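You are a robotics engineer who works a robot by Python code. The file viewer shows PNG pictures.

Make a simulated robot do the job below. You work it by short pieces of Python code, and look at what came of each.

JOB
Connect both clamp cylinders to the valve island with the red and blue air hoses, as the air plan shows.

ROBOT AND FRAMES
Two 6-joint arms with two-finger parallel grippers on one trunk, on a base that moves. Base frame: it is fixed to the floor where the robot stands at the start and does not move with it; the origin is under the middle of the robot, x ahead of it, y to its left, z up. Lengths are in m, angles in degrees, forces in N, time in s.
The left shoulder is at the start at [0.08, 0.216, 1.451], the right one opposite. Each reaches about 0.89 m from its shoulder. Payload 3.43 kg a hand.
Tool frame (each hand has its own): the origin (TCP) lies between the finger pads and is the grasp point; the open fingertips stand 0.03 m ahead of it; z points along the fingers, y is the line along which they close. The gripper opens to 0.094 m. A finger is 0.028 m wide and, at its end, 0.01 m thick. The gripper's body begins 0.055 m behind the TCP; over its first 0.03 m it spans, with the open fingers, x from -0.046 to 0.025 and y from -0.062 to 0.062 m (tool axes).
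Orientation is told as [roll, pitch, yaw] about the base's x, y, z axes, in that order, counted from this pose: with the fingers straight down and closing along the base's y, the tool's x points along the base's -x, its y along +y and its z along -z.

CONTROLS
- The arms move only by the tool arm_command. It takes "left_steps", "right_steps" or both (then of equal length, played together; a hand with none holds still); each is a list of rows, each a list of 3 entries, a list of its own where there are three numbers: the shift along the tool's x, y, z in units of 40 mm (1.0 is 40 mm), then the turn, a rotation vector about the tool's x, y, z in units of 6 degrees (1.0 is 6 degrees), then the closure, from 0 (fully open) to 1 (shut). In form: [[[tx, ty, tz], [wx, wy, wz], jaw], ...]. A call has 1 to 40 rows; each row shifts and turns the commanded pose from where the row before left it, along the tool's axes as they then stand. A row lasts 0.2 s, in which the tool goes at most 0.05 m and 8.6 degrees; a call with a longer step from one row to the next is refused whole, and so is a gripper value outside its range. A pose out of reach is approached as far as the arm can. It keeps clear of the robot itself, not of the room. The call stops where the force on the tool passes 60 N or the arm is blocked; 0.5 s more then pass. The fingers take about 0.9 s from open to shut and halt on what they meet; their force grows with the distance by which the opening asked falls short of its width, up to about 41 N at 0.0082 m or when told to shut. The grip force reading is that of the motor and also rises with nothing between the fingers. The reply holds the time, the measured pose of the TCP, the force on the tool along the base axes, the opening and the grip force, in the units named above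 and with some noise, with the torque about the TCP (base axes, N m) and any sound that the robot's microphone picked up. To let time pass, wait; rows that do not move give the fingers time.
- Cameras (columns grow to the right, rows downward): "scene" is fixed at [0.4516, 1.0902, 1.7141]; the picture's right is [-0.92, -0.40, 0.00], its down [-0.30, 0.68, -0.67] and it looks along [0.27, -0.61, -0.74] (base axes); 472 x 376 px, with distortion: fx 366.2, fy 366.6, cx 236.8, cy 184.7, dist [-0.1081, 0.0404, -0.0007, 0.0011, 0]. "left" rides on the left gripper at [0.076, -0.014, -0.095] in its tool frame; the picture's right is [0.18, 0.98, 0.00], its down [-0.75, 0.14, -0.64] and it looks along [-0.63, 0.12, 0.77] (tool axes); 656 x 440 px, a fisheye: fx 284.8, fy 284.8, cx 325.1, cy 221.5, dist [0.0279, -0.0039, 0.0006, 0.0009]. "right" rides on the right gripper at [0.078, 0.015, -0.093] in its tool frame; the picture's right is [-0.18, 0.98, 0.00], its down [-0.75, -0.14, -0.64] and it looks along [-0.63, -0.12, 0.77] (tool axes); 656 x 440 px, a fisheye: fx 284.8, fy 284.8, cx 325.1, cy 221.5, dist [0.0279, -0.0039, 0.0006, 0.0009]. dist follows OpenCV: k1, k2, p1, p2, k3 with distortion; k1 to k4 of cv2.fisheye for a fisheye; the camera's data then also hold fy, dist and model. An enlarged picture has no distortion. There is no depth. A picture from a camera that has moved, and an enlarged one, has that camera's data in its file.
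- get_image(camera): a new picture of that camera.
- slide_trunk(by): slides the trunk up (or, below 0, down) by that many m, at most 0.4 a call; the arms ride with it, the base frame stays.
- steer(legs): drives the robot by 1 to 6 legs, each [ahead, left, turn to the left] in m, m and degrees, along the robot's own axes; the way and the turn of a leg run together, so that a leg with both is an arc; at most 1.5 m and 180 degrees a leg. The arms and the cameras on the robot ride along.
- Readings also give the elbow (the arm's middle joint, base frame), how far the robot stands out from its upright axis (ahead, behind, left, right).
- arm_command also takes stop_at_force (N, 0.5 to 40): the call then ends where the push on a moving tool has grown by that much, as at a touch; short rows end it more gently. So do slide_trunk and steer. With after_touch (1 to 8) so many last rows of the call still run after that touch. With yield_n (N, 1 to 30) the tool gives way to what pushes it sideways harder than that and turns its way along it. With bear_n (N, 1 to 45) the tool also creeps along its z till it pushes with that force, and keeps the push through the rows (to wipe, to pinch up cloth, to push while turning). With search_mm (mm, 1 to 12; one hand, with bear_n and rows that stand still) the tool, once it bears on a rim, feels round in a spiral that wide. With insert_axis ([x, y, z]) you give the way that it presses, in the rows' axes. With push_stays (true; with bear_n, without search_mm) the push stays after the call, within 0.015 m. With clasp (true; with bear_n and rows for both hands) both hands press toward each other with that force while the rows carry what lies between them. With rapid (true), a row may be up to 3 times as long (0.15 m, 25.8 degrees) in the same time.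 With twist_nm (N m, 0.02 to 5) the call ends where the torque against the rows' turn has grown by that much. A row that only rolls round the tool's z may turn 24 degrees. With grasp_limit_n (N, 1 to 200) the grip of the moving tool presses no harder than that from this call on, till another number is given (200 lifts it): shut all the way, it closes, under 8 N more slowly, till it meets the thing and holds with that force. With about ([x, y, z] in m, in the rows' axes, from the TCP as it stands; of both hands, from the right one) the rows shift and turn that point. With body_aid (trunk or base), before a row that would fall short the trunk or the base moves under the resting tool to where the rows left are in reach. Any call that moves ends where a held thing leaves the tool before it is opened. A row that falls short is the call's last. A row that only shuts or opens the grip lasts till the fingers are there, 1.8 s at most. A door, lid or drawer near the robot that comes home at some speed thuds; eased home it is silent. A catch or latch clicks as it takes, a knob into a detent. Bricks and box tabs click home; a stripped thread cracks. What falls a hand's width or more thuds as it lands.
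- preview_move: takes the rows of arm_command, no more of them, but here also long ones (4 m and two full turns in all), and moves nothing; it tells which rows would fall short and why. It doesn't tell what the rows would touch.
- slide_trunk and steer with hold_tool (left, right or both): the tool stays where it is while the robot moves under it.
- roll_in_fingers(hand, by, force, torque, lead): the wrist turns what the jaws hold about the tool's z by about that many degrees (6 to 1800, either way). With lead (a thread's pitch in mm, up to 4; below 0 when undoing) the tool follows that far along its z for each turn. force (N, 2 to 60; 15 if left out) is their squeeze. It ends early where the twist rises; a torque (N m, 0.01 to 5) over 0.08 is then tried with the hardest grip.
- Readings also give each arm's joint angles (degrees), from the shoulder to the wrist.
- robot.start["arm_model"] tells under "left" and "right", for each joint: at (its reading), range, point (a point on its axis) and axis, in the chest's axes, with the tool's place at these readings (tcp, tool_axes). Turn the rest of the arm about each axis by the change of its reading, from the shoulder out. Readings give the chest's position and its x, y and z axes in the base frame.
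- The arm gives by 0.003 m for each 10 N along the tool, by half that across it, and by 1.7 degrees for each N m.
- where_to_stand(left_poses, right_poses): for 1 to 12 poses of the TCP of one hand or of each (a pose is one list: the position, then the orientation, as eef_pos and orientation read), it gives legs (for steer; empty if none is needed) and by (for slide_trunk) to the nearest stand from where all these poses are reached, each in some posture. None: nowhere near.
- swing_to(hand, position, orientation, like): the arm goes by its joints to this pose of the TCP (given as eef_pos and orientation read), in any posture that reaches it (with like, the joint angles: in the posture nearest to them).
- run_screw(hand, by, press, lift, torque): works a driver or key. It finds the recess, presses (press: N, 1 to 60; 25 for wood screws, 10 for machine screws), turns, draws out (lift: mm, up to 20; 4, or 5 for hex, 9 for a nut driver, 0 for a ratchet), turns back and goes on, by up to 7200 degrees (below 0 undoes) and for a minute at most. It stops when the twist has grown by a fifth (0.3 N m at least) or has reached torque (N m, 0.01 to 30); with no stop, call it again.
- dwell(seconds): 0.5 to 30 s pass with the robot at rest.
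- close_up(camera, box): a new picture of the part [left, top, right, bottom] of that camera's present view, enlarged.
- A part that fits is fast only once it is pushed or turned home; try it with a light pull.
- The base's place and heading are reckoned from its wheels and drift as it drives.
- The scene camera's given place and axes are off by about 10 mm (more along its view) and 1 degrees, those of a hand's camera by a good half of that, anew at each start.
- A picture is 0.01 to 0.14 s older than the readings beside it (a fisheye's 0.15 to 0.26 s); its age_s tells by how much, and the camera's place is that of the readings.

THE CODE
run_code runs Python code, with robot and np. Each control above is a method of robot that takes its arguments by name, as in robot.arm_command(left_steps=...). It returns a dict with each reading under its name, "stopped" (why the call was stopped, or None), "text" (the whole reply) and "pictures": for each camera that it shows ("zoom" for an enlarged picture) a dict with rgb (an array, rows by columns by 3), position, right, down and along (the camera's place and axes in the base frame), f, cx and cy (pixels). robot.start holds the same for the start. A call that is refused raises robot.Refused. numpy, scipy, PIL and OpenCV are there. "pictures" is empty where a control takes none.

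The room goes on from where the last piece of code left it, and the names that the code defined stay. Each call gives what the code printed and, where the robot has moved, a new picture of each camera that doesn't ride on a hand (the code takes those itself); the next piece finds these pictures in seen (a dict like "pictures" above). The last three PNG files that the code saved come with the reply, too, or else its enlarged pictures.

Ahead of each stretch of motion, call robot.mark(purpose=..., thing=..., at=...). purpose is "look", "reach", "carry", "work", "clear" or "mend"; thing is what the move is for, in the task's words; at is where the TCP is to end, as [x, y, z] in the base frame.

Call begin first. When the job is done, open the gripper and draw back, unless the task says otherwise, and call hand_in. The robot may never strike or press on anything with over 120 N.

Request:
begin()

```text
The code runs in /workdir/runs/start0.
time: 0.0
left_eef_pos: [0.4522, 0.4512, 0.9996]
left_orientation: [0.0, 0.1, -0.1]
left_ft_force: [0.8, 0.0, -0.7]
left_ft_torque: [-0.03, -0.01, 0.01]
left_width: 0.0938
left_finger_force: 0.0
left_joint angles: [32.4, 15.7, 0.0, 97.9, 0.0, -113.5, -32.4]
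left_elbow: [0.1925, 0.2885, 1.1091]
right_eef_pos: [0.46, 0.0025, 1.0008]
right_orientation: [0.0, 0.1, 0.1]
right_ft_force: [0.1, 0.3, -0.2]
right_ft_torque: [-0.01, -0.02, -0.01]
right_width: 0.094
right_finger_force: 0.0
right_joint angles: [-29.7, 15.5, 0.0, 98.1, 0.0, -113.6, 29.7]
right_elbow: [0.1912, -0.1501, 1.1129]
trunk travel left (down, up): [-0.783, 0.057]
robot x, y, heading: [-0.0003, -0.0001, -0.0]
stands out: [0.514, 0.332, 0.513, 0.311]
chest position: [0.0008, 0.0001, 1.4515]
chest axes: [[1.0, 0.0, -0.0002], [0.0, 1.0, -0.0001], [0.0002, 0.0001, 1.0]]
at 0 s; pictures: scene
```

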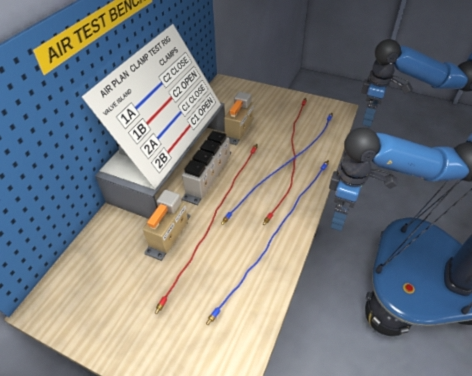

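```python
import json, numpy as np
from PIL import Image
print(robot.start.keys())
for k,v in robot.start.items():
    if k not in('pictures',): print(k, v)
def save(p,name):
    Image.fromarray(p['rgb']).save(name)
r=robot.close_up(camera='scene',box=[70,20,260,200])
print(r['text'])
z=r['pictures']['zoom']; print({k:v for k,v in z.items() if k!='rgb'}, z['rgb'].shape)
save(z,'z1.png')
L=robot.get_image(camera='left'); R=robot.get_image(camera='right')
print(L['text'])
print({k:v for k,v in L['pictures']['left'].items() if k!='rgb'})
save(L['pictures']['left'],'l.png'); save(R['pictures']['right'],'r.png')
```

```text
dict_keys(['stopped', 'text', 'time', 'left_eef_pos', 'left_orientation', 'left_ft_force', 'left_ft_torque', 'left_width', 'left_finger_force', 'left_joint angles', 'left_elbow', 'right_eef_pos', 'right_orientation', 'right_ft_force', 'right_ft_torque', 'right_width', 'right_finger_force', 'right_joint angles', 'right_elbow', 'trunk travel left (down, up)', 'robot x, y, heading', 'stands out', 'chest position', 'chest axes', 'pictures', 'arm_model'])
stopped None
text time: 0.0
left_eef_pos: [0.4522, 0.4512, 0.9996]
left_orientation: [0.0, 0.1, -0.1]
left_ft_force: [0.8, 0.0, -0.7]
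left_ft_torque: [-0.03, -0.01, 0.01]
left_width: 0.0938
left_finger_force: 0.0
left_joint angles: [32.4, 15.7, 0.0, 97.9, 0.0, -113.5, -32.4]
left_elbow: [0.1925, 0.2885, 1.1091]
right_eef_pos: [0.46, 0.0025, 1.0008]
right_orientation: [0.0, 0.1, 0.1]
right_ft_force: [0.1, 0.3, -0.2]
right_ft_torque: [-0.01, -0.02, -0.01]
right_width: 0.094
right_finger_force: 0.0
right_joint angles: [-29.7, 15.5, 0.0, 98.1, 0.0, -113.6, 29.7]
right_elbow: [0.1912, -0.1501, 1.1129]
trunk travel left (down, up): [-0.783, 0.057]
robot x, y, heading: [-0.0003, -0.0001, -0.0]
stands out: [0.514, 0.332, 0.513, 0.311]
chest position: [0.0008, 0.0001, 1.4515]
chest axes: [[1.0, 0.0, -0.0002], [0.0, 1.0, -0.0001], [0.0002, 0.0001, 1.0]]
time 0.0
left_eef_pos [0.4522, 0.4512, 0.9996]
left_orientation [0.0, 0.1, -0.1]
left_ft_force [0.8, 0.0, -0.7]
left_ft_torque [-0.03, -0.01, 0.01]
left_width 0.0938
left_finger_force 0.0
left_joint angles [32.4, 15.7, 0.0, 97.9, 0.0, -113.5, -32.4]
left_elbow [0.1925, 0.2885, 1.1091]
right_eef_pos [0.46, 0.0025, 1.0008]
right_orientation [0.0, 0.1, 0.1]
right_ft_force [0.1, 0.3, -0.2]
right_ft_torque [-0.01, -0.02, -0.01]
right_width 0.094
right_finger_force 0.0
right_joint angles [-29.7, 15.5, 0.0, 98.1, 0.0, -113.6, 29.7]
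right_elbow [0.1912, -0.1501, 1.1129]
trunk travel left (down, up) [-0.783, 0.057]
robot x, y, heading [-0.0003, -0.0001, -0.0]
stands out [0.514, 0.332, 0.513, 0.311]
chest position [0.0008, 0.0001, 1.4515]
chest axes [[1.0, 0.0, -0.0002], [0.0, 1.0, -0.0001], [0.0002, 0.0001, 1.0]]
arm_model {'left': {'at': [32.45, 15.66, 0.0, 97.87, 0.0, -113.54, -32.45], 'range': [[-107.0, 107.0], [-66.0, 124.0], [0.0, 0.0], [2.0, 147.0], [-164.0, 164.0], [-115.0, 115.0], [-172.0, 172.0]], 'point': [[0.0797, 0.2155, 0.1021], [0.0797, 0.2155, 0.0002], [0.1045, 0.2312, -0.1044], [0.1924, 0.2871, -0.3387], [0.2835, 0.345, -0.3321], [0.4505, 0.4513, -0.2458], [0.4505, 0.4513, -0.3158]], 'axis': [[-0.0002, -0.0001, 1.0], [0.5366, -0.8439, 0.0], [0.0, 0.0, 0.0], [0.5366, -0.8439, 0.0], [-0.7736, -0.4919, -0.3995], [0.5366, -0.8439, 0.0], [-0.0001, -0.0001, 1.0]], 'slides': [False, False, False, False, False, False, False], 'tcp': [0.4506, 0.4513, -0.4508], 'tool_axes': [[-1.0, 0.0, -0.0001], [0.0, 1.0, 0.0001], [0.0001, 0.0001, -1.0]]}, 'right': {'at': [-29.72, 15.51, 0.0, 98.09, -0.01, -113.6, 29.72], 'range': [[-107.0, 107.0], [-66.0, 124.0], [0.0, 0.0], [2.0, 147.0], [-164.0, 164.0], [-115.0, 115.0], [-172.0, 172.0]], 'point': [[0.0797, -0.2158, 0.1021], [0.0797, -0.2158, 0.0002], [0.105, -0.2013, -0.1046], [0.1949, -0.15, -0.3391], [0.2886, -0.0965, -0.3323], [0.4605, 0.0016, -0.2458], [0.4605, 0.0016, -0.3158]], 'axis': [[0.0002, 0.0001, -1.0], [0.4958, -0.8685, 0.0], [0.0, 0.0, 0.0], [0.4958, -0.8685, 0.0], [0.7957, 0.4543, 0.4005], [0.4957, -0.8685, 0.0001], [0.0002, 0.0, -1.0]], 'slides': [False, False, False, False, False, False, False], 'tcp': [0.4605, 0.0016, -0.4508], 'tool_axes': [[-1.0, 0.0, -0.0002], [0.0, 1.0, 0.0], [0.0002, 0.0, -1.0]]}}
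2.01 times; it has an f, cx and cy of its own
{'position': array([0.4516, 1.0902, 1.7141]), 'right': array([-0.916 , -0.4011,  0.    ]), 'down': array([-0.2977,  0.6798, -0.6702]), 'along': array([ 0.2688, -0.614 , -0.7421]), 'f': 736.7, 'cx': 387.2, 'cy': 344.6, 'age_s': 0.039} (376, 472, 3)
taken
{'position': array([0.3748, 0.4386, 1.0955]), 'right': array([-1.833e-01,  9.830e-01,  1.000e-04]), 'down': array([0.7531, 0.1405, 0.6428]), 'along': array([ 0.6319,  0.1179, -0.766 ]), 'f': 284.8, 'cx': 325.1, 'cy': 221.5, 'fy': 284.8, 'dist': array([ 0.0279, -0.0039,  0.0006,  0.0009]), 'model': 'fisheye', 'age_s': 0.204}
at 0 s; pictures: z1.png, l.png, r.png
```

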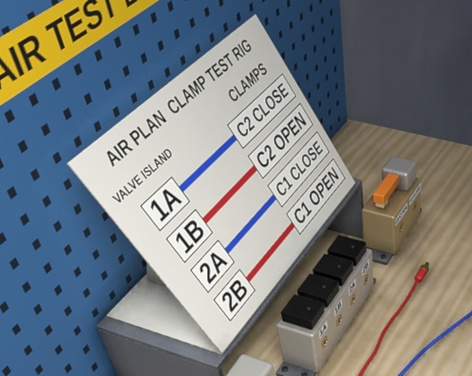

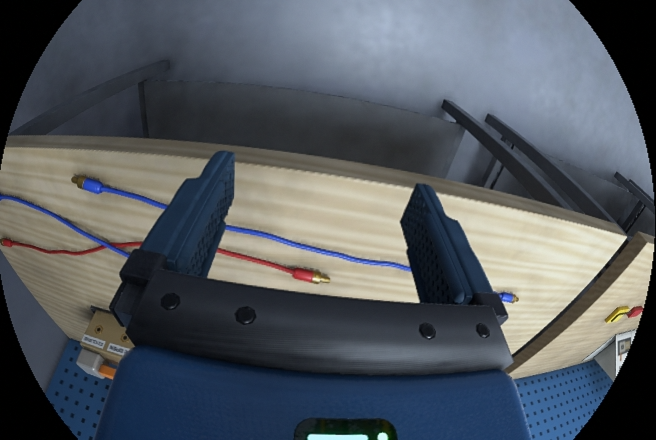

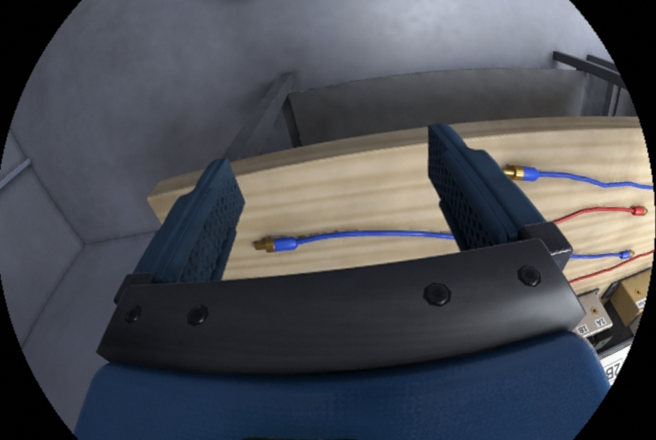

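```python
Z={}
for n,b in dict(valve=[175,130,255,205],c_near=[130,180,210,262],c_far=[205,85,275,145]).items():
    r=robot.close_up(camera='scene',box=b); Z[n]=r['pictures']['zoom']
    Image.fromarray(Z[n]['rgb']).resize((944,752),Image.LANCZOS).save(n+'.png')
    print(n,{k:v for k,v in Z[n].items() if k!='rgb'})
```

```text
valve {'position': array([0.4516, 1.0902, 1.7141]), 'right': array([-0.916 , -0.4011,  0.    ]), 'down': array([-0.2977,  0.6798, -0.6702]), 'along': array([ 0.2688, -0.614 , -0.7421]), 'f': 1830.6, 'cx': 345.7, 'cy': 274.5, 'age_s': 0.039}
c_near {'position': array([0.4516, 1.0902, 1.7141]), 'right': array([-0.916 , -0.4011,  0.    ]), 'down': array([-0.2977,  0.6798, -0.6702]), 'along': array([ 0.2688, -0.614 , -0.7421]), 'f': 1657.5, 'cx': 542.1, 'cy': 21.3, 'age_s': 0.039}
c_far {'position': array([0.4516, 1.0902, 1.7141]), 'right': array([-0.916 , -0.4011,  0.    ]), 'down': array([-0.2977,  0.6798, -0.6702]), 'along': array([ 0.2688, -0.614 , -0.7421]), 'f': 2270.5, 'cx': 216.1, 'cy': 622.6, 'age_s': 0.039}
at 0 s; pictures: valve.png, c_near.png, c_far.png
```

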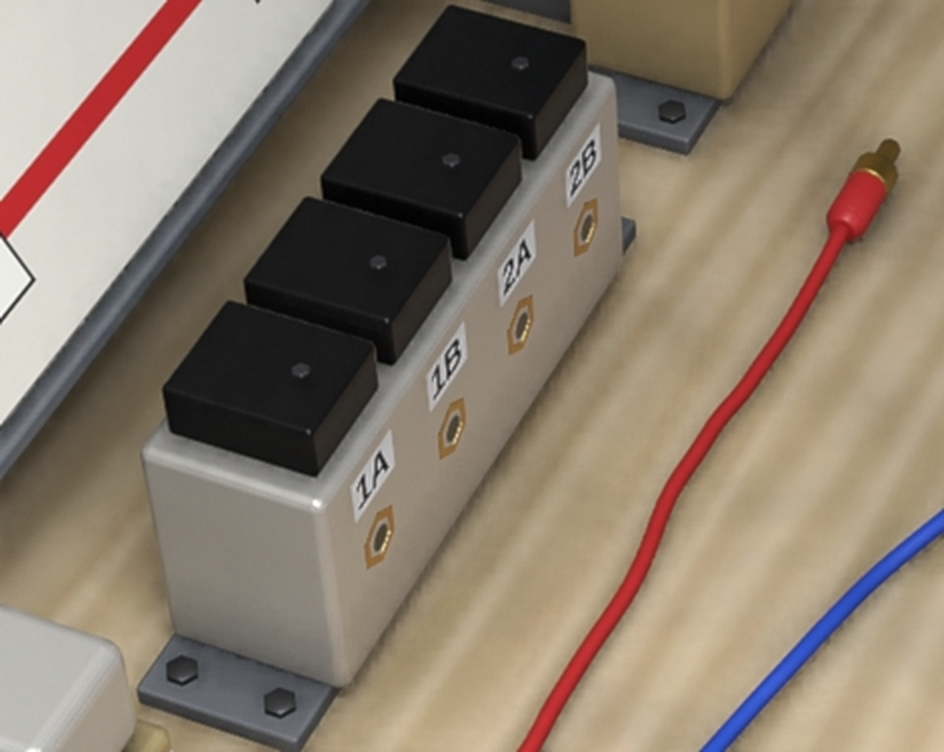

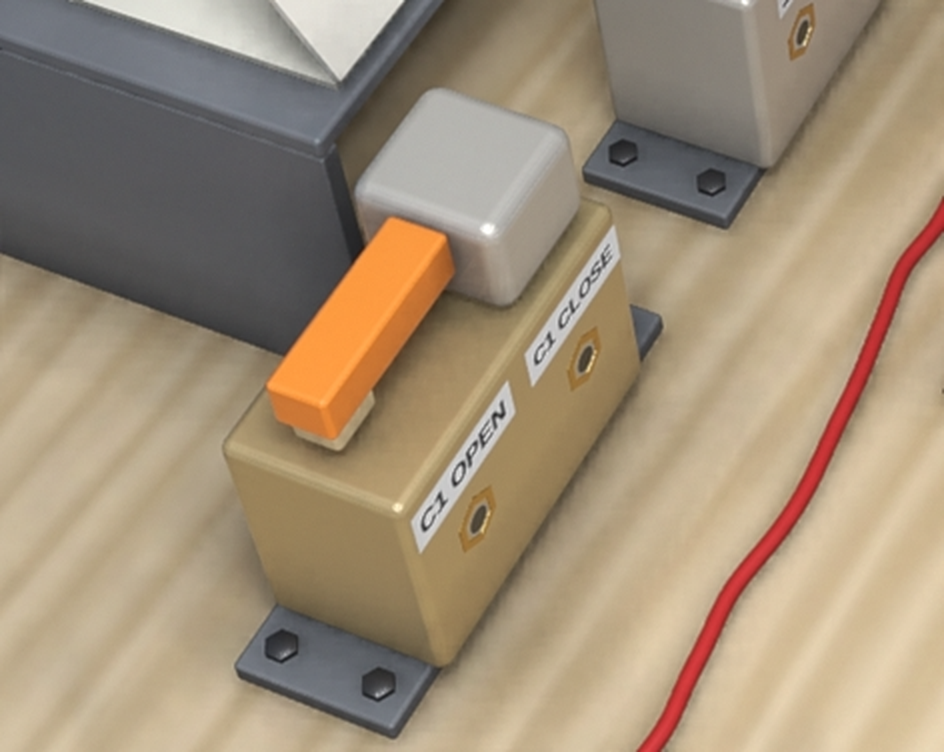

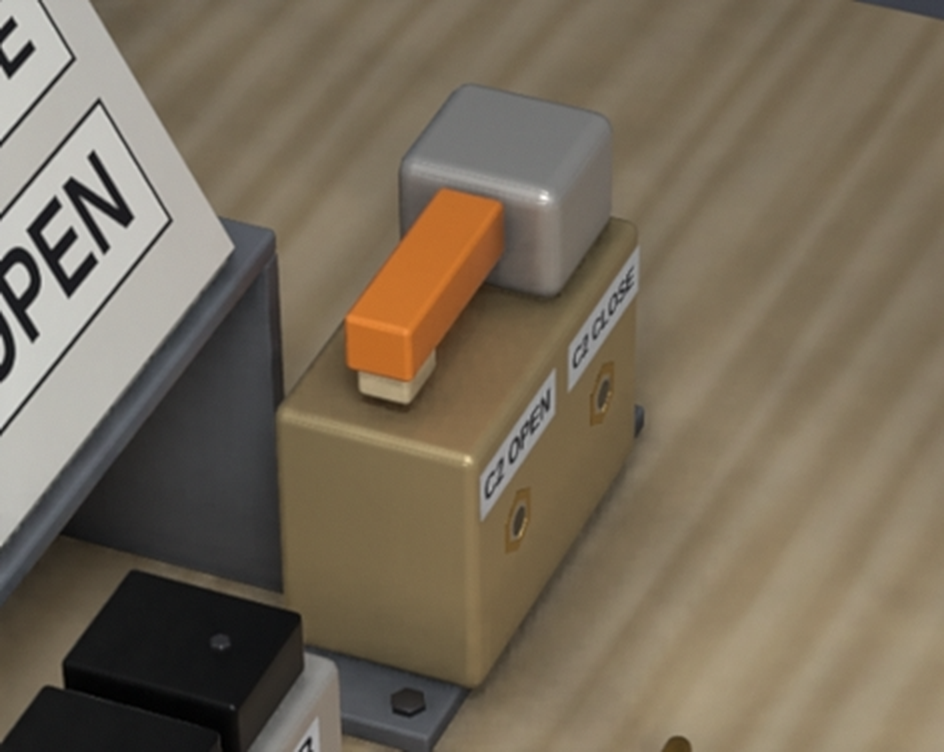

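```python
for n,b in dict(p_near=[140,270,230,340],p_mid=[210,190,290,245],p_far=[240,90,345,180]).items():
    r=robot.close_up(camera='scene',box=b); Z[n]=r['pictures']['zoom']
    Image.fromarray(Z[n]['rgb']).resize((944,752),Image.LANCZOS).save(n+'.png')
    print(n,{k:v for k,v in Z[n].items() if k!='rgb'})
print({k:v for k,v in robot.start['pictures']['scene'].items() if k!='rgb'})
```

```text
p_near {'position': array([0.4516, 1.0902, 1.7141]), 'right': array([-0.916 , -0.4011,  0.    ]), 'down': array([-0.2977,  0.6798, -0.6702]), 'along': array([ 0.2688, -0.614 , -0.7421]), 'f': 1865.4, 'cx': 507.1, 'cy': -436.5, 'age_s': 0.039}
p_mid {'position': array([0.4516, 1.0902, 1.7141]), 'right': array([-0.916 , -0.4011,  0.    ]), 'down': array([-0.2977,  0.6798, -0.6702]), 'along': array([ 0.2688, -0.614 , -0.7421]), 'f': 2151.3, 'cx': 157.9, 'cy': -5.4, 'age_s': 0.039}
p_far {'position': array([0.4516, 1.0902, 1.7141]), 'right': array([-0.916 , -0.4011,  0.    ]), 'down': array([-0.2977,  0.6798, -0.6702]), 'along': array([ 0.2688, -0.614 , -0.7421]), 'f': 1510.0, 'cx': 2.9, 'cy': 395.7, 'age_s': 0.039}
{'position': array([0.4516, 1.0902, 1.7141]), 'right': array([-0.916 , -0.4011,  0.    ]), 'down': array([-0.2977,  0.6798, -0.6702]), 'along': array([ 0.2688, -0.614 , -0.7421]), 'f': 366.2, 'cx': 236.8, 'cy': 184.7, 'fy': 366.6, 'dist': array([-0.1081,  0.0404, -0.0007,  0.0011,  0.    ]), 'model': 'radial', 'age_s': 0.039}
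at 0 s; pictures: p_near.png, p_mid.png, p_far.png
```

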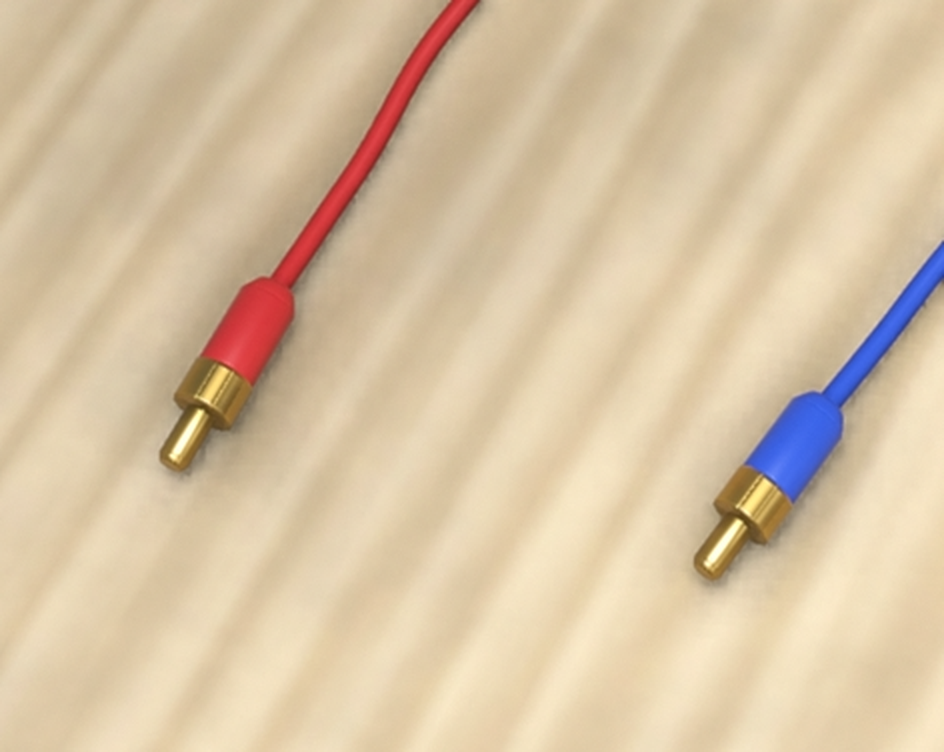

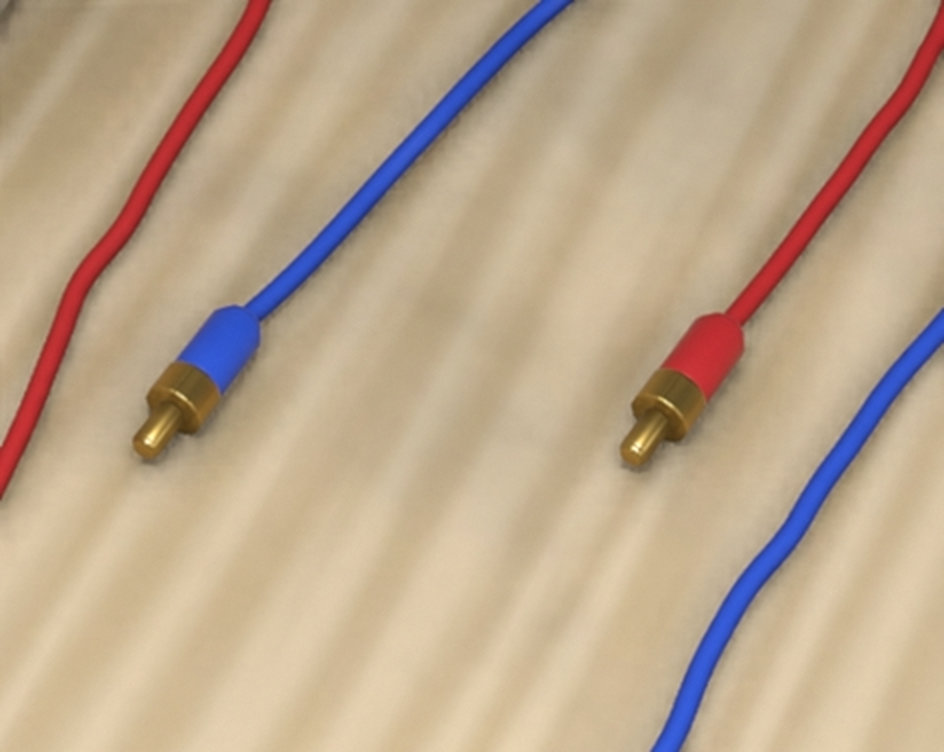

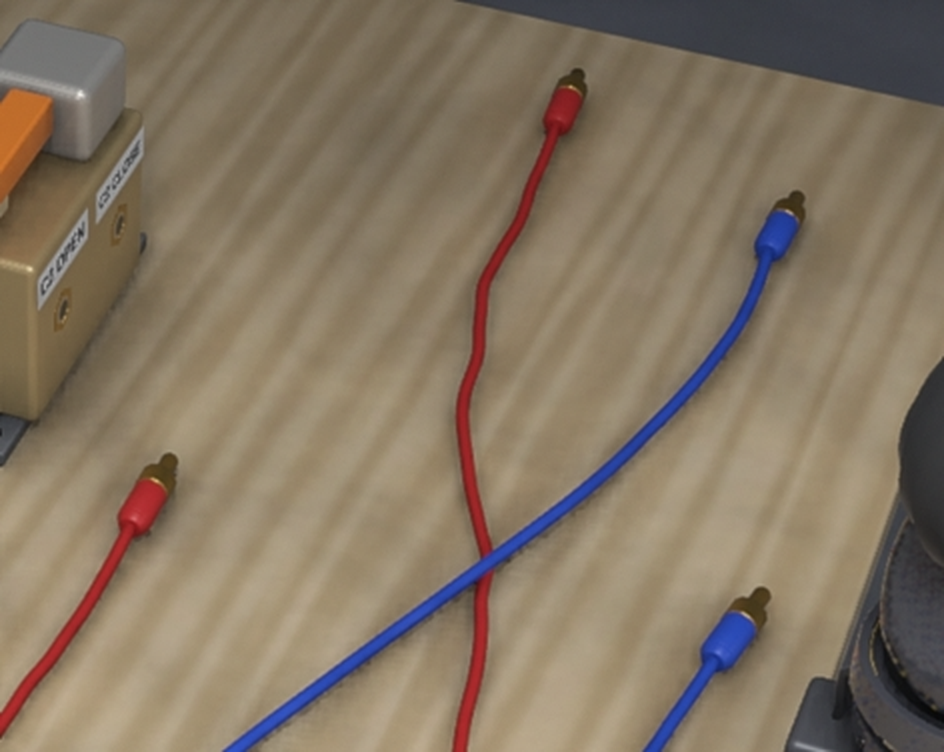

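```python
import cv2
def ray(p,u,v):
    if p.get('model')=='fisheye':
        K=np.array([[p['f'],0,p['cx']],[0,p['fy'],p['cy']],[0,0,1]])
        x=(u-p['cx'])/p['f']; y=(v-p['cy'])/p['fy']; td=np.hypot(x,y); th=td; k=p['dist']
        for _ in range(20): th=td/(1+k[0]*th**2+k[1]*th**4+k[2]*th**6+k[3]*th**8)
        d=np.array([np.sin(th)*x/max(td,1e-9),np.sin(th)*y/max(td,1e-9),np.cos(th)])
    elif p.get('model')=='radial':
        K=np.array([[p['f'],0,p['cx']],[0,p['fy'],p['cy']],[0,0,1]])
        q=cv2.undistortPoints(np.array([[[u,v]]],float),K,np.array(p['dist']))[0,0]; d=np.array([q[0],q[1],1])
    else:
        d=np.array([(u-p['cx'])/p['f'],(v-p['cy'])/p['f'],1])
    w=d[0]*p['right']+d[1]*p['down']+d[2]*p['along']
    return np.array(p['position']),w/np.linalg.norm(w)
def proj(p,X):
    X=np.array(X,float)-p['position']; c=np.array([X@p['right'],X@p['down'],X@p['along']])
    if p.get('model')=='fisheye':
        r=np.hypot(c[0],c[1]); th=np.arctan2(r,c[2]); k=p['dist']; td=th*(1+k[0]*th**2+k[1]*th**4+k[2]*th**6+k[3]*th**8)
        return np.array([p['cx']+p['f']*td*c[0]/r,p['cy']+p['fy']*td*c[1]/r])
    if p.get('model')=='radial':
        K=np.array([[p['f'],0,p['cx']],[0,p['fy'],p['cy']],[0,0,1]])
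        return cv2.projectPoints(c[None],np.zeros(3),np.zeros(3),K,np.array(p['dist']))[0][0,0]
    return np.array([p['cx']+p['f']*c[0]/c[2],p['cy']+p['f']*c[1]/c[2]])
def tri(rays):
    A=np.zeros((3,3));b=np.zeros(3)
    for o,d in rays:
        M=np.eye(3)-np.outer(d,d);A+=M;b+=M@o
    X=np.linalg.solve(A,b)
    return X,[float(np.linalg.norm(np.cross(X-o,d))) for o,d in rays]
def onplane(r,ax,val):
    o,d=r; return o+d*(val-o[ax])/d[ax]
def zoom(cam,box,name,scale=2):
    r=robot.close_up(camera=cam,box=[int(b) for b in box]); z=r['pictures']['zoom']; Z[name]=z
    h,w=z['rgb'].shape[:2]
    Image.fromarray(z['rgb']).resize((w*scale,h*scale),Image.LANCZOS).save(name+'.png'); 
    print(name,z['rgb'].shape,'f',z['f'],z['cx'],z['cy'],z['position'],z['along'])
    return z
def zr(name,u,v,scale=2): # ray from pixel of the saved (scaled) picture
    return ray(Z[name],(u+0.5)/scale-0.5,(v+0.5)/scale-0.5)
L0=L['pictures']['left'];R0=R['pictures']['right']
zoom('left',[40,150,160,230],'l_a'); zoom('left',[260,240,380,320],'l_b'); zoom('right',[470,140,656,280],'r_a')
```

```text
l_a (656, 656, 3) f 743.1 1137.2 454.0 [0.3748 0.4386 1.0955] [ 0.6319  0.1179 -0.766 ]
l_b (656, 656, 3) f 1478.7 356.6 9.8 [0.3748 0.4386 1.0955] [ 0.6319  0.1179 -0.766 ]
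r_a (656, 656, 3) f 152.9 327.8 327.8 [0.3832 0.0171 1.0932] [ 0.6327 -0.1195 -0.7652]
at 0 s; pictures: l_a.png, l_b.png, r_a.png
```

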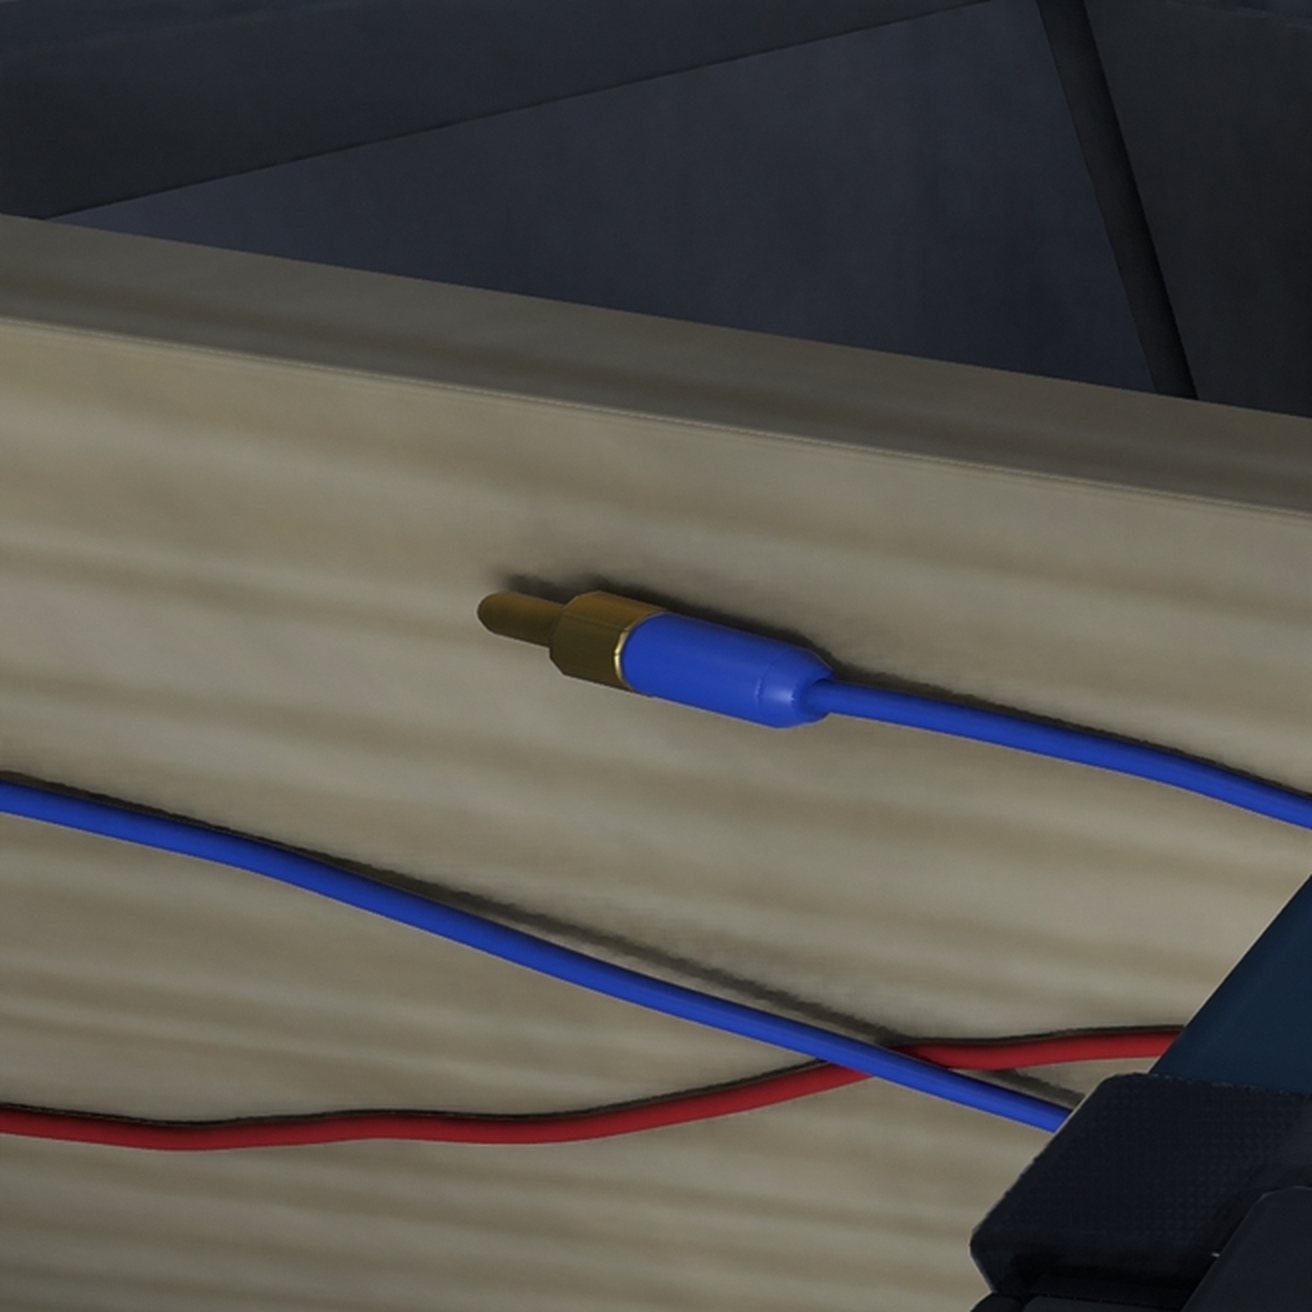

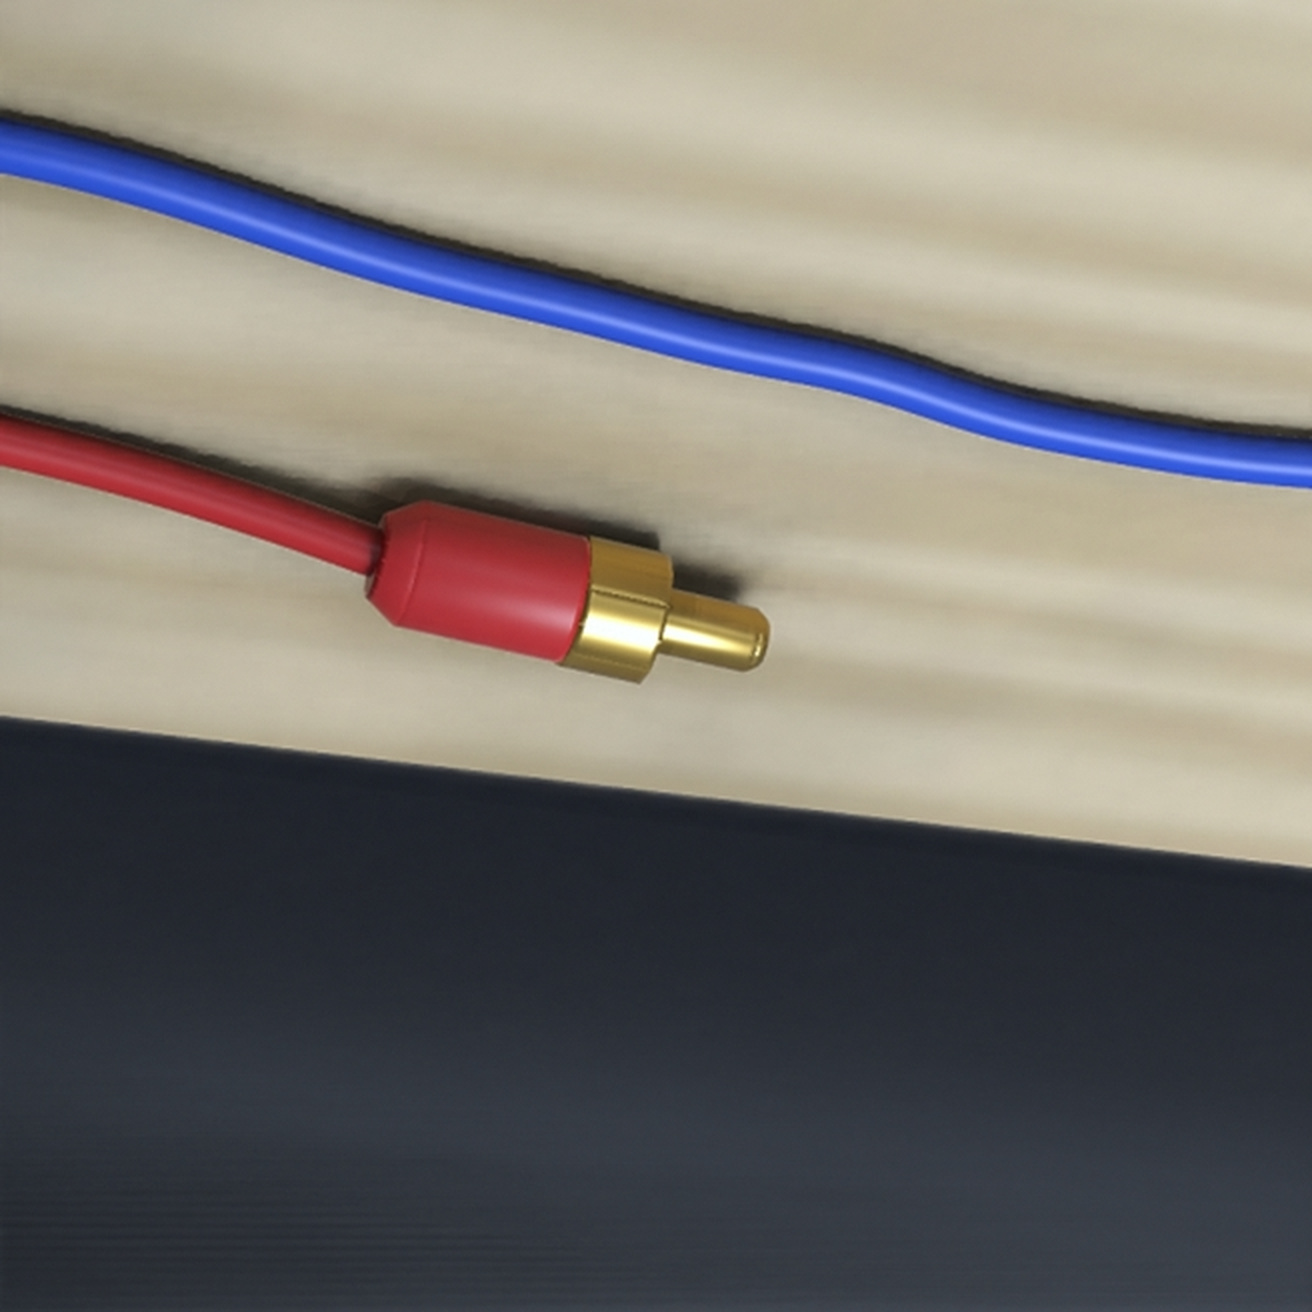

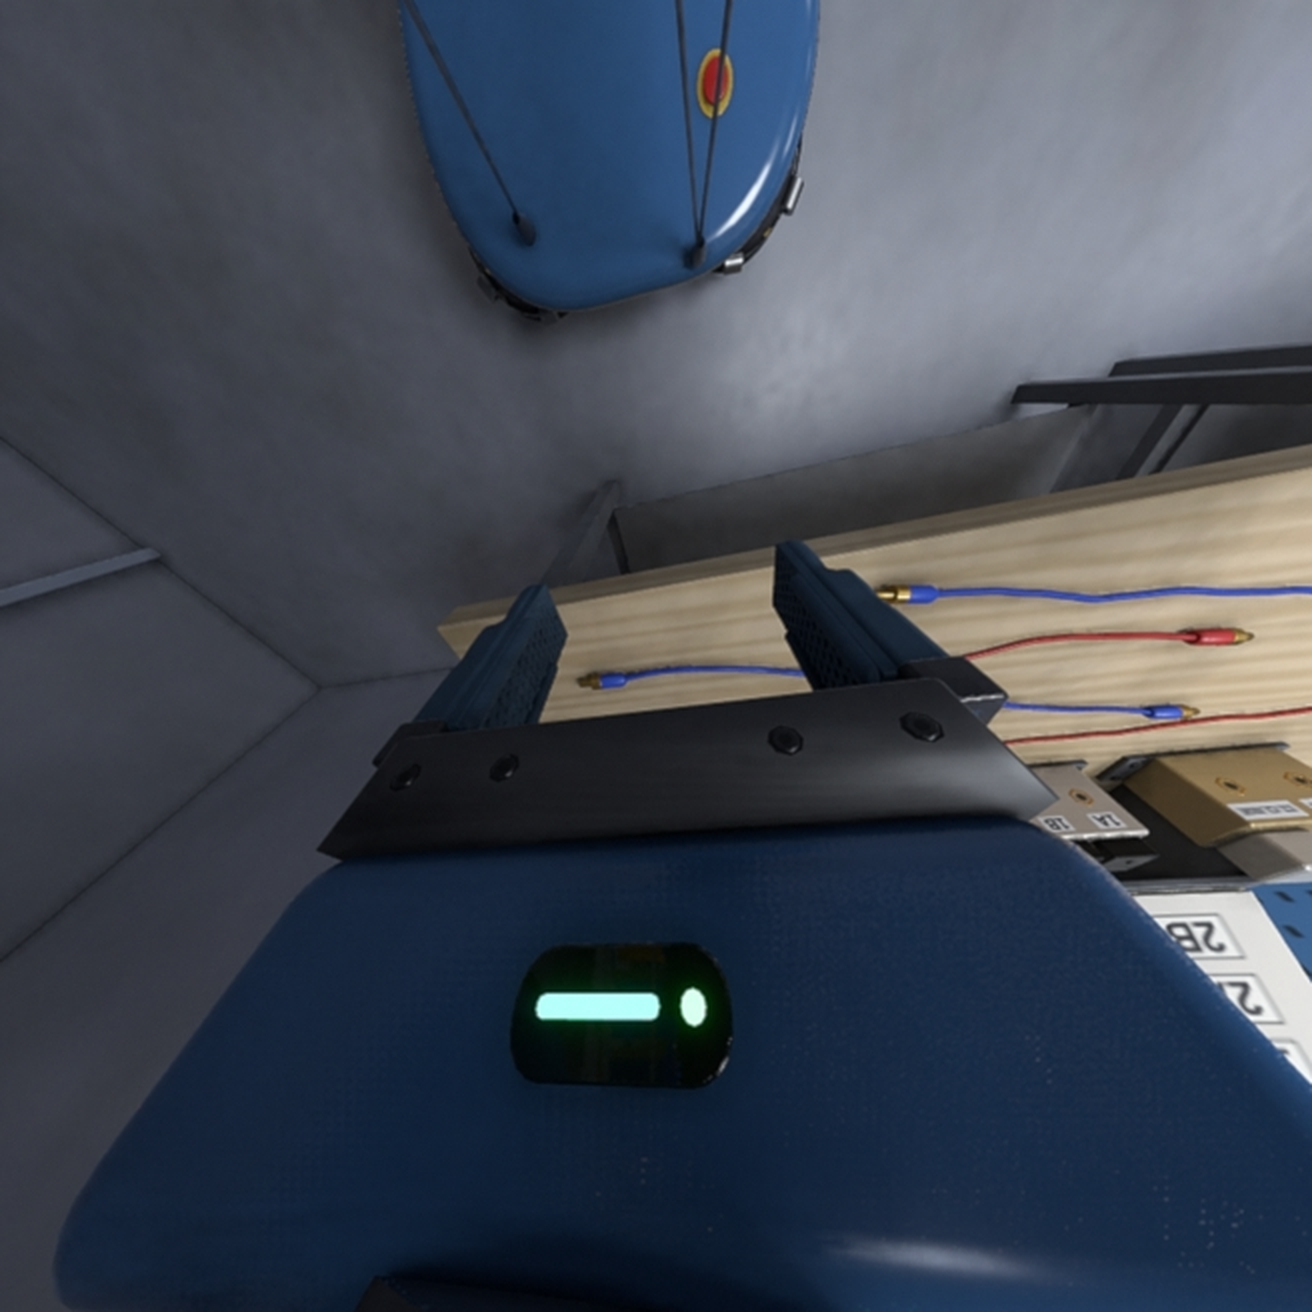

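```python
zoom('right',[240,215,320,275],'r_b2f',1); zoom('right',[490,150,560,200],'r_b1f',1); zoom('right',[595,190,650,275],'r_mid',1)
zoom('right',[570,280,640,345],'r_port',1)
zoom('left',[480,275,530,320],'l_b1n',1); zoom('left',[75,305,135,365],'l_c2',1)
def mont(names,out,cols=2):
    ims=[Image.fromarray(Z[n]['rgb']) for n in names]; w,h=ims[0].size
    M=Image.new('RGB',(w*cols,h*((len(ims)+cols-1)//cols)))
    for i,im in enumerate(ims): M.paste(im,((i%cols)*w,(i//cols)*h))
    M.save(out)
mont(['r_b2f','r_b1f'],'m1.png');mont(['r_mid','r_port'],'m2.png');mont(['l_b1n','l_c2'],'m3.png')
```

```text
r_b2f (656, 656, 3) f 2241.7 695.9 135.6 [0.3832 0.0171 1.0932] [ 0.6327 -0.1195 -0.7652]
r_b1f (656, 656, 3) f 1513.7 -980.8 640.9 [0.3832 0.0171 1.0932] [ 0.6327 -0.1195 -0.7652]
r_mid (656, 656, 3) f 280.4 54.4 54.4 [0.3832 0.0171 1.0932] [ 0.6327 -0.1195 -0.7652]
r_port (656, 656, 3) f 350.7 -96.2 -96.2 [0.3832 0.0171 1.0932] [ 0.6327 -0.1195 -0.7652]
l_b1n (656, 656, 3) f 2221.3 -1346.9 -386.2 [0.3748 0.4386 1.0955] [ 0.6319  0.1179 -0.766 ]
l_c2 (656, 656, 3) f 1277.9 1680.6 -379.3 [0.3748 0.4386 1.0955] [ 0.6319  0.1179 -0.766 ]
at 0 s; pictures: m1.png, m2.png, m3.png
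```

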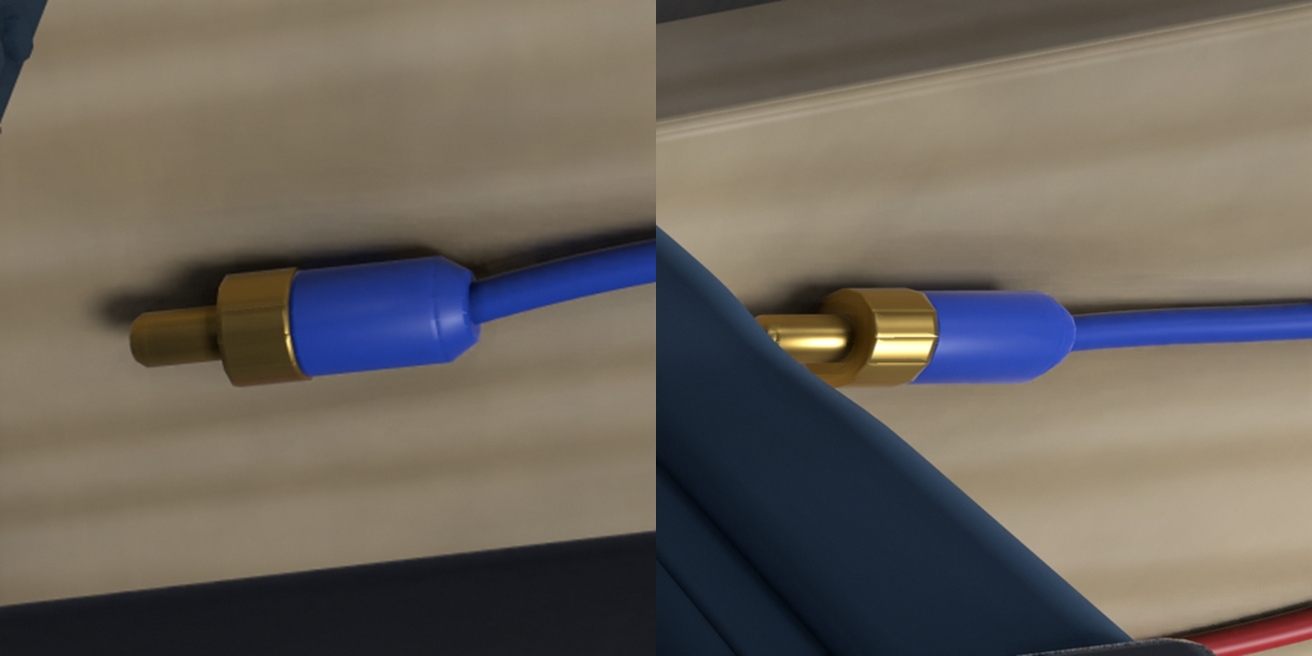

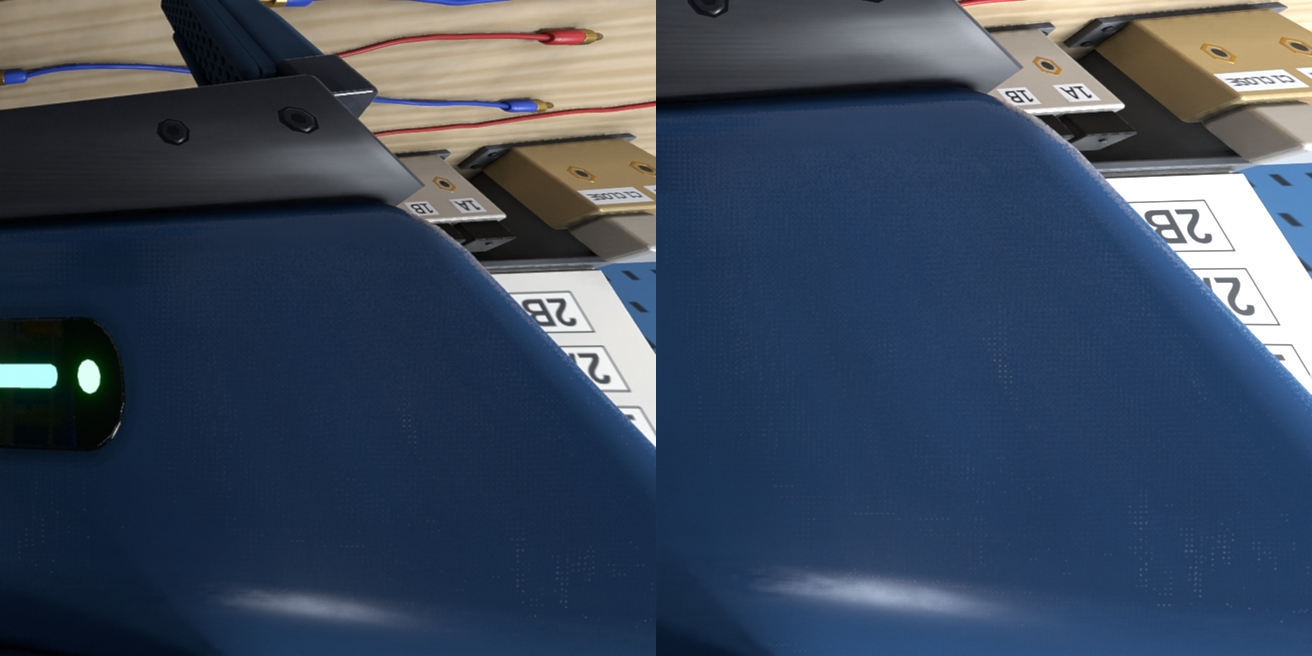

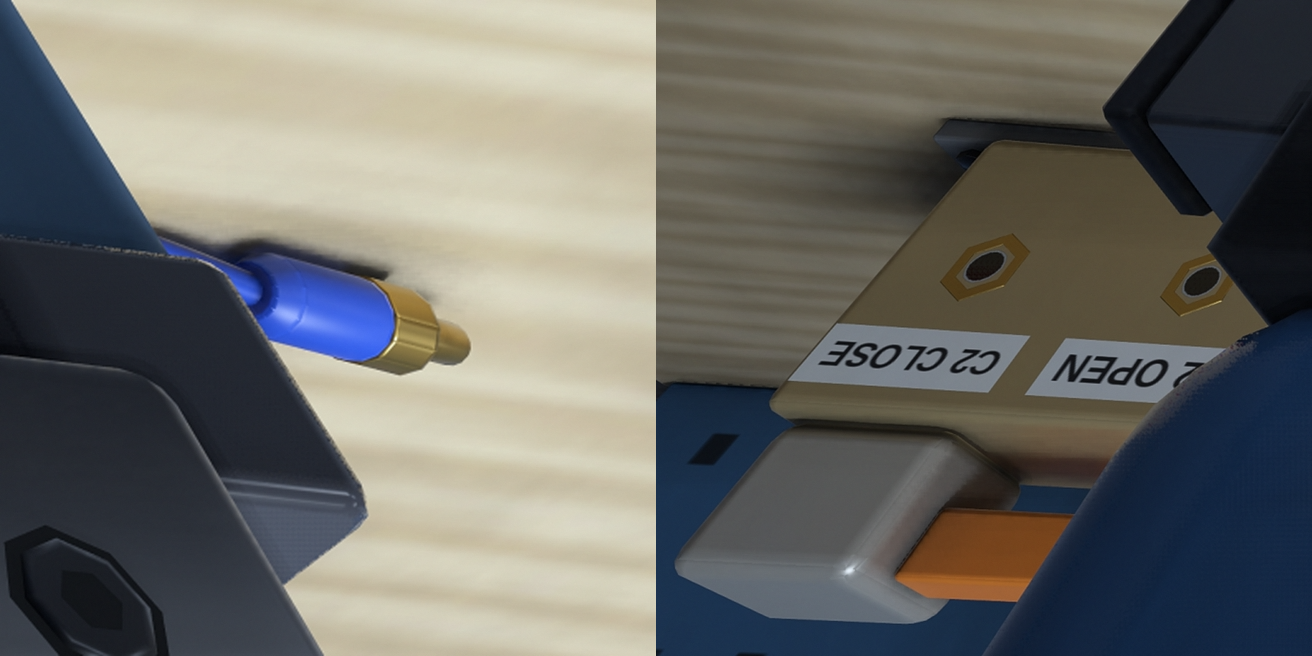

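```python
from scipy.optimize import least_squares
from scipy.spatial.transform import Rotation as Rot
obs={
'B2f':[('p_far',797,196,2),('r_b2f',131,340,1)],
'B1f':[('p_far',762,592,2),('l_a',483,610,2)],
'R2n':[('p_mid',634,454,2),('l_b',762,641,2),('r_mid',601,37,1)],
'B2n':[('p_mid',146,448,2),('r_mid',552,105,1)],
'B1n':[('p_near',707,567,2),('l_b1n',460,346,1)],
'C2C':[('c_far',603,394,2),('l_c2',329,266,1)],
'C2O':[('c_far',518,520,2),('l_c2',547,282,1)],
'1A':[('valve',380,537,2),('r_port',391,65,1)],
'C1C':[('c_near',585,358,2),('r_port',562,52,1)],
'C1O':[('c_near',478,517,2),('r_port',642,45,1)],
}
for k,v in obs.items():
    X,e=tri([zr(*o) for o in v]); print(k,X.round(4),np.round(e,4))
```

```text
B2f [ 0.5767 -0.094   0.8752] [0.0072 0.0072]
B1f [0.5199 0.2131 0.9098] [0.0012 0.0012]
R2n [0.6326 0.4972 0.8794] [0.0098 0.0084 0.002 ]
B2n [0.7388 0.5449 0.8764] [0.006 0.006]
B1n [0.6521 0.8184 0.8764] [0.0092 0.0092]
C2C [0.8207 0.1257 0.9309] [0.0021 0.0021]
C2O [0.8218 0.1837 0.9298] [0.0031 0.0031]
1A [0.8337 0.4553 0.9154] [0.007 0.007]
C1C [0.8323 0.6018 0.9168] [0.0061 0.0061]
C1O [0.8314 0.665  0.9171] [0.0051 0.0051]
at 0 s; pictures: none, as the robot has not moved
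```

```python
camof=lambda n: 'L' if n.startswith('l_') else ('R' if n.startswith('r_') else 'S')
obs.update({'1B':[('valve',452,428,2)],'2A':[('valve',521,323,2)],'2B':[('valve',586,226,2)],
 'R1n':[('p_near',173,459,2)],'R1f':[('p_far',170,459,2)],'R2f':[('p_far',578,73,2)]})
names=list(obs); plugs=[n for n in names if n[0] in 'RB']; ports=[n for n in names if n not in plugs]
def adj(r,c):
    o,d=r; return o+c[:3],Rot.from_rotvec(c[3:]).apply(d)
raysd={k:[(camof(o[0]),zr(*o)) for o in v] for k,v in obs.items()}
def res(p):
    C=dict(S=p[0:6],L=p[6:12],R=p[12:18]); zp,zq,zv,x0,sl,xv=p[18:24]; P=p[24:].reshape(-1,3); out=[]
    for c,(s,a) in dict(S=(0.008,0.012),L=(0.004,0.007),R=(0.004,0.007)).items():
        out+=list(C[c][:3]/s)+list(C[c][3:]/a)
    for k,X in zip(names,P):
        for c,r in raysd[k]:
            o,d=adj(r,C[c]); out+=list(np.cross(X-o,d)/0.001)
        if k in plugs: out.append((X[2]-zp)/0.001)
        elif k[0]=='C': out+= [(X[2]-zq)/0.001,(X[0]-x0-sl*(X[1]-0.4))/0.003]
        else: out+= [(X[2]-zv)/0.0005,(X[0]-xv-sl*(X[1]-0.4))/0.001]
    return np.array(out)
P0=[onplane(raysd[k][0][1],2,0.877 if k in plugs else 0.92) for k in names]
s=least_squares(res,np.r_[np.zeros(18),0.877,0.92,0.92,0.83,0,0.83,np.ravel(P0)])
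print(s.cost,s.x[:18].reshape(3,6).round(4),s.x[18:24].round(4))
PT=dict(zip(names,s.x[24:].reshape(-1,3)))
for k in names: print(k,PT[k].round(4))
print(np.round(s.fun[18:],1))
```

```text
5.8462093935796515 [[ 0.0023 -0.0013  0.002  -0.0043 -0.0113  0.0036]
 [-0.006  -0.0005  0.0019 -0.0003  0.0077 -0.0047]
 [ 0.0054  0.0008 -0.0024 -0.0032 -0.0021 -0.0024]] [ 0.8761  0.9175  0.9167  0.8445 -0.0075  0.8452]
B2f [ 0.5892 -0.0993  0.8758]
B1f [0.5385 0.1671 0.8761]
R2n [0.6408 0.4941 0.8761]
B2n [0.7494 0.5403 0.8765]
B1n [0.6577 0.8175 0.8761]
C2C [0.8467 0.0965 0.9176]
C2O [0.8465 0.1593 0.9177]
1A [0.8449 0.4518 0.9167]
C1C [0.8432 0.598  0.9173]
C1O [0.8423 0.6612 0.9172]
1B [0.8451 0.403  0.9167]
2A [0.8456 0.3529 0.9167]
2B [0.8459 0.3039 0.9167]
R1n [0.7821 0.8447 0.8761]
R1f [0.7862 0.1851 0.8761]
R2f [ 0.7099 -0.1538  0.8761]
[ 0.2 -0.1  0.2 -0.1  0.3 -0.2 -0.3 -0.6  0.  -0.1  0.5  0.1  0.2  0.
  0.4 -0.1  0.1 -0.3  0.  -0.4  0.3 -0.   0.2 -0.  -0.1  0.  -0.1  0.3
 -0.2 -0.   0.3 -0.  -0.   0.   0.   0.   0.   0.  -0.1  0.1 -0.1 -0.
 -0.1  0.1  0.2 -0.  -0.1  0.1 -0.1 -0.1 -0.2  0.1  0.3  0.   0.3  0.3
 -0.1  0.2 -0.3 -0.4  0.   0.1  0.2  0.1 -0.  -0.1  0.  -0.2 -0.2  0.1
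 -0.3 -0.5  0.1 -0.4  0.4  0.4 -0.2 -0.1  0.   0.1 -0.1 -0.  -0.1 -0.
 -0.   0.   0.   0.   0.   0.  -0.  -0.  -0.   0.  -0.   0.   0.  -0.
 -0.   0.   0.   0.  -0.   0.   0. ]
at 0 s; pictures: none, as the robot has not moved
```

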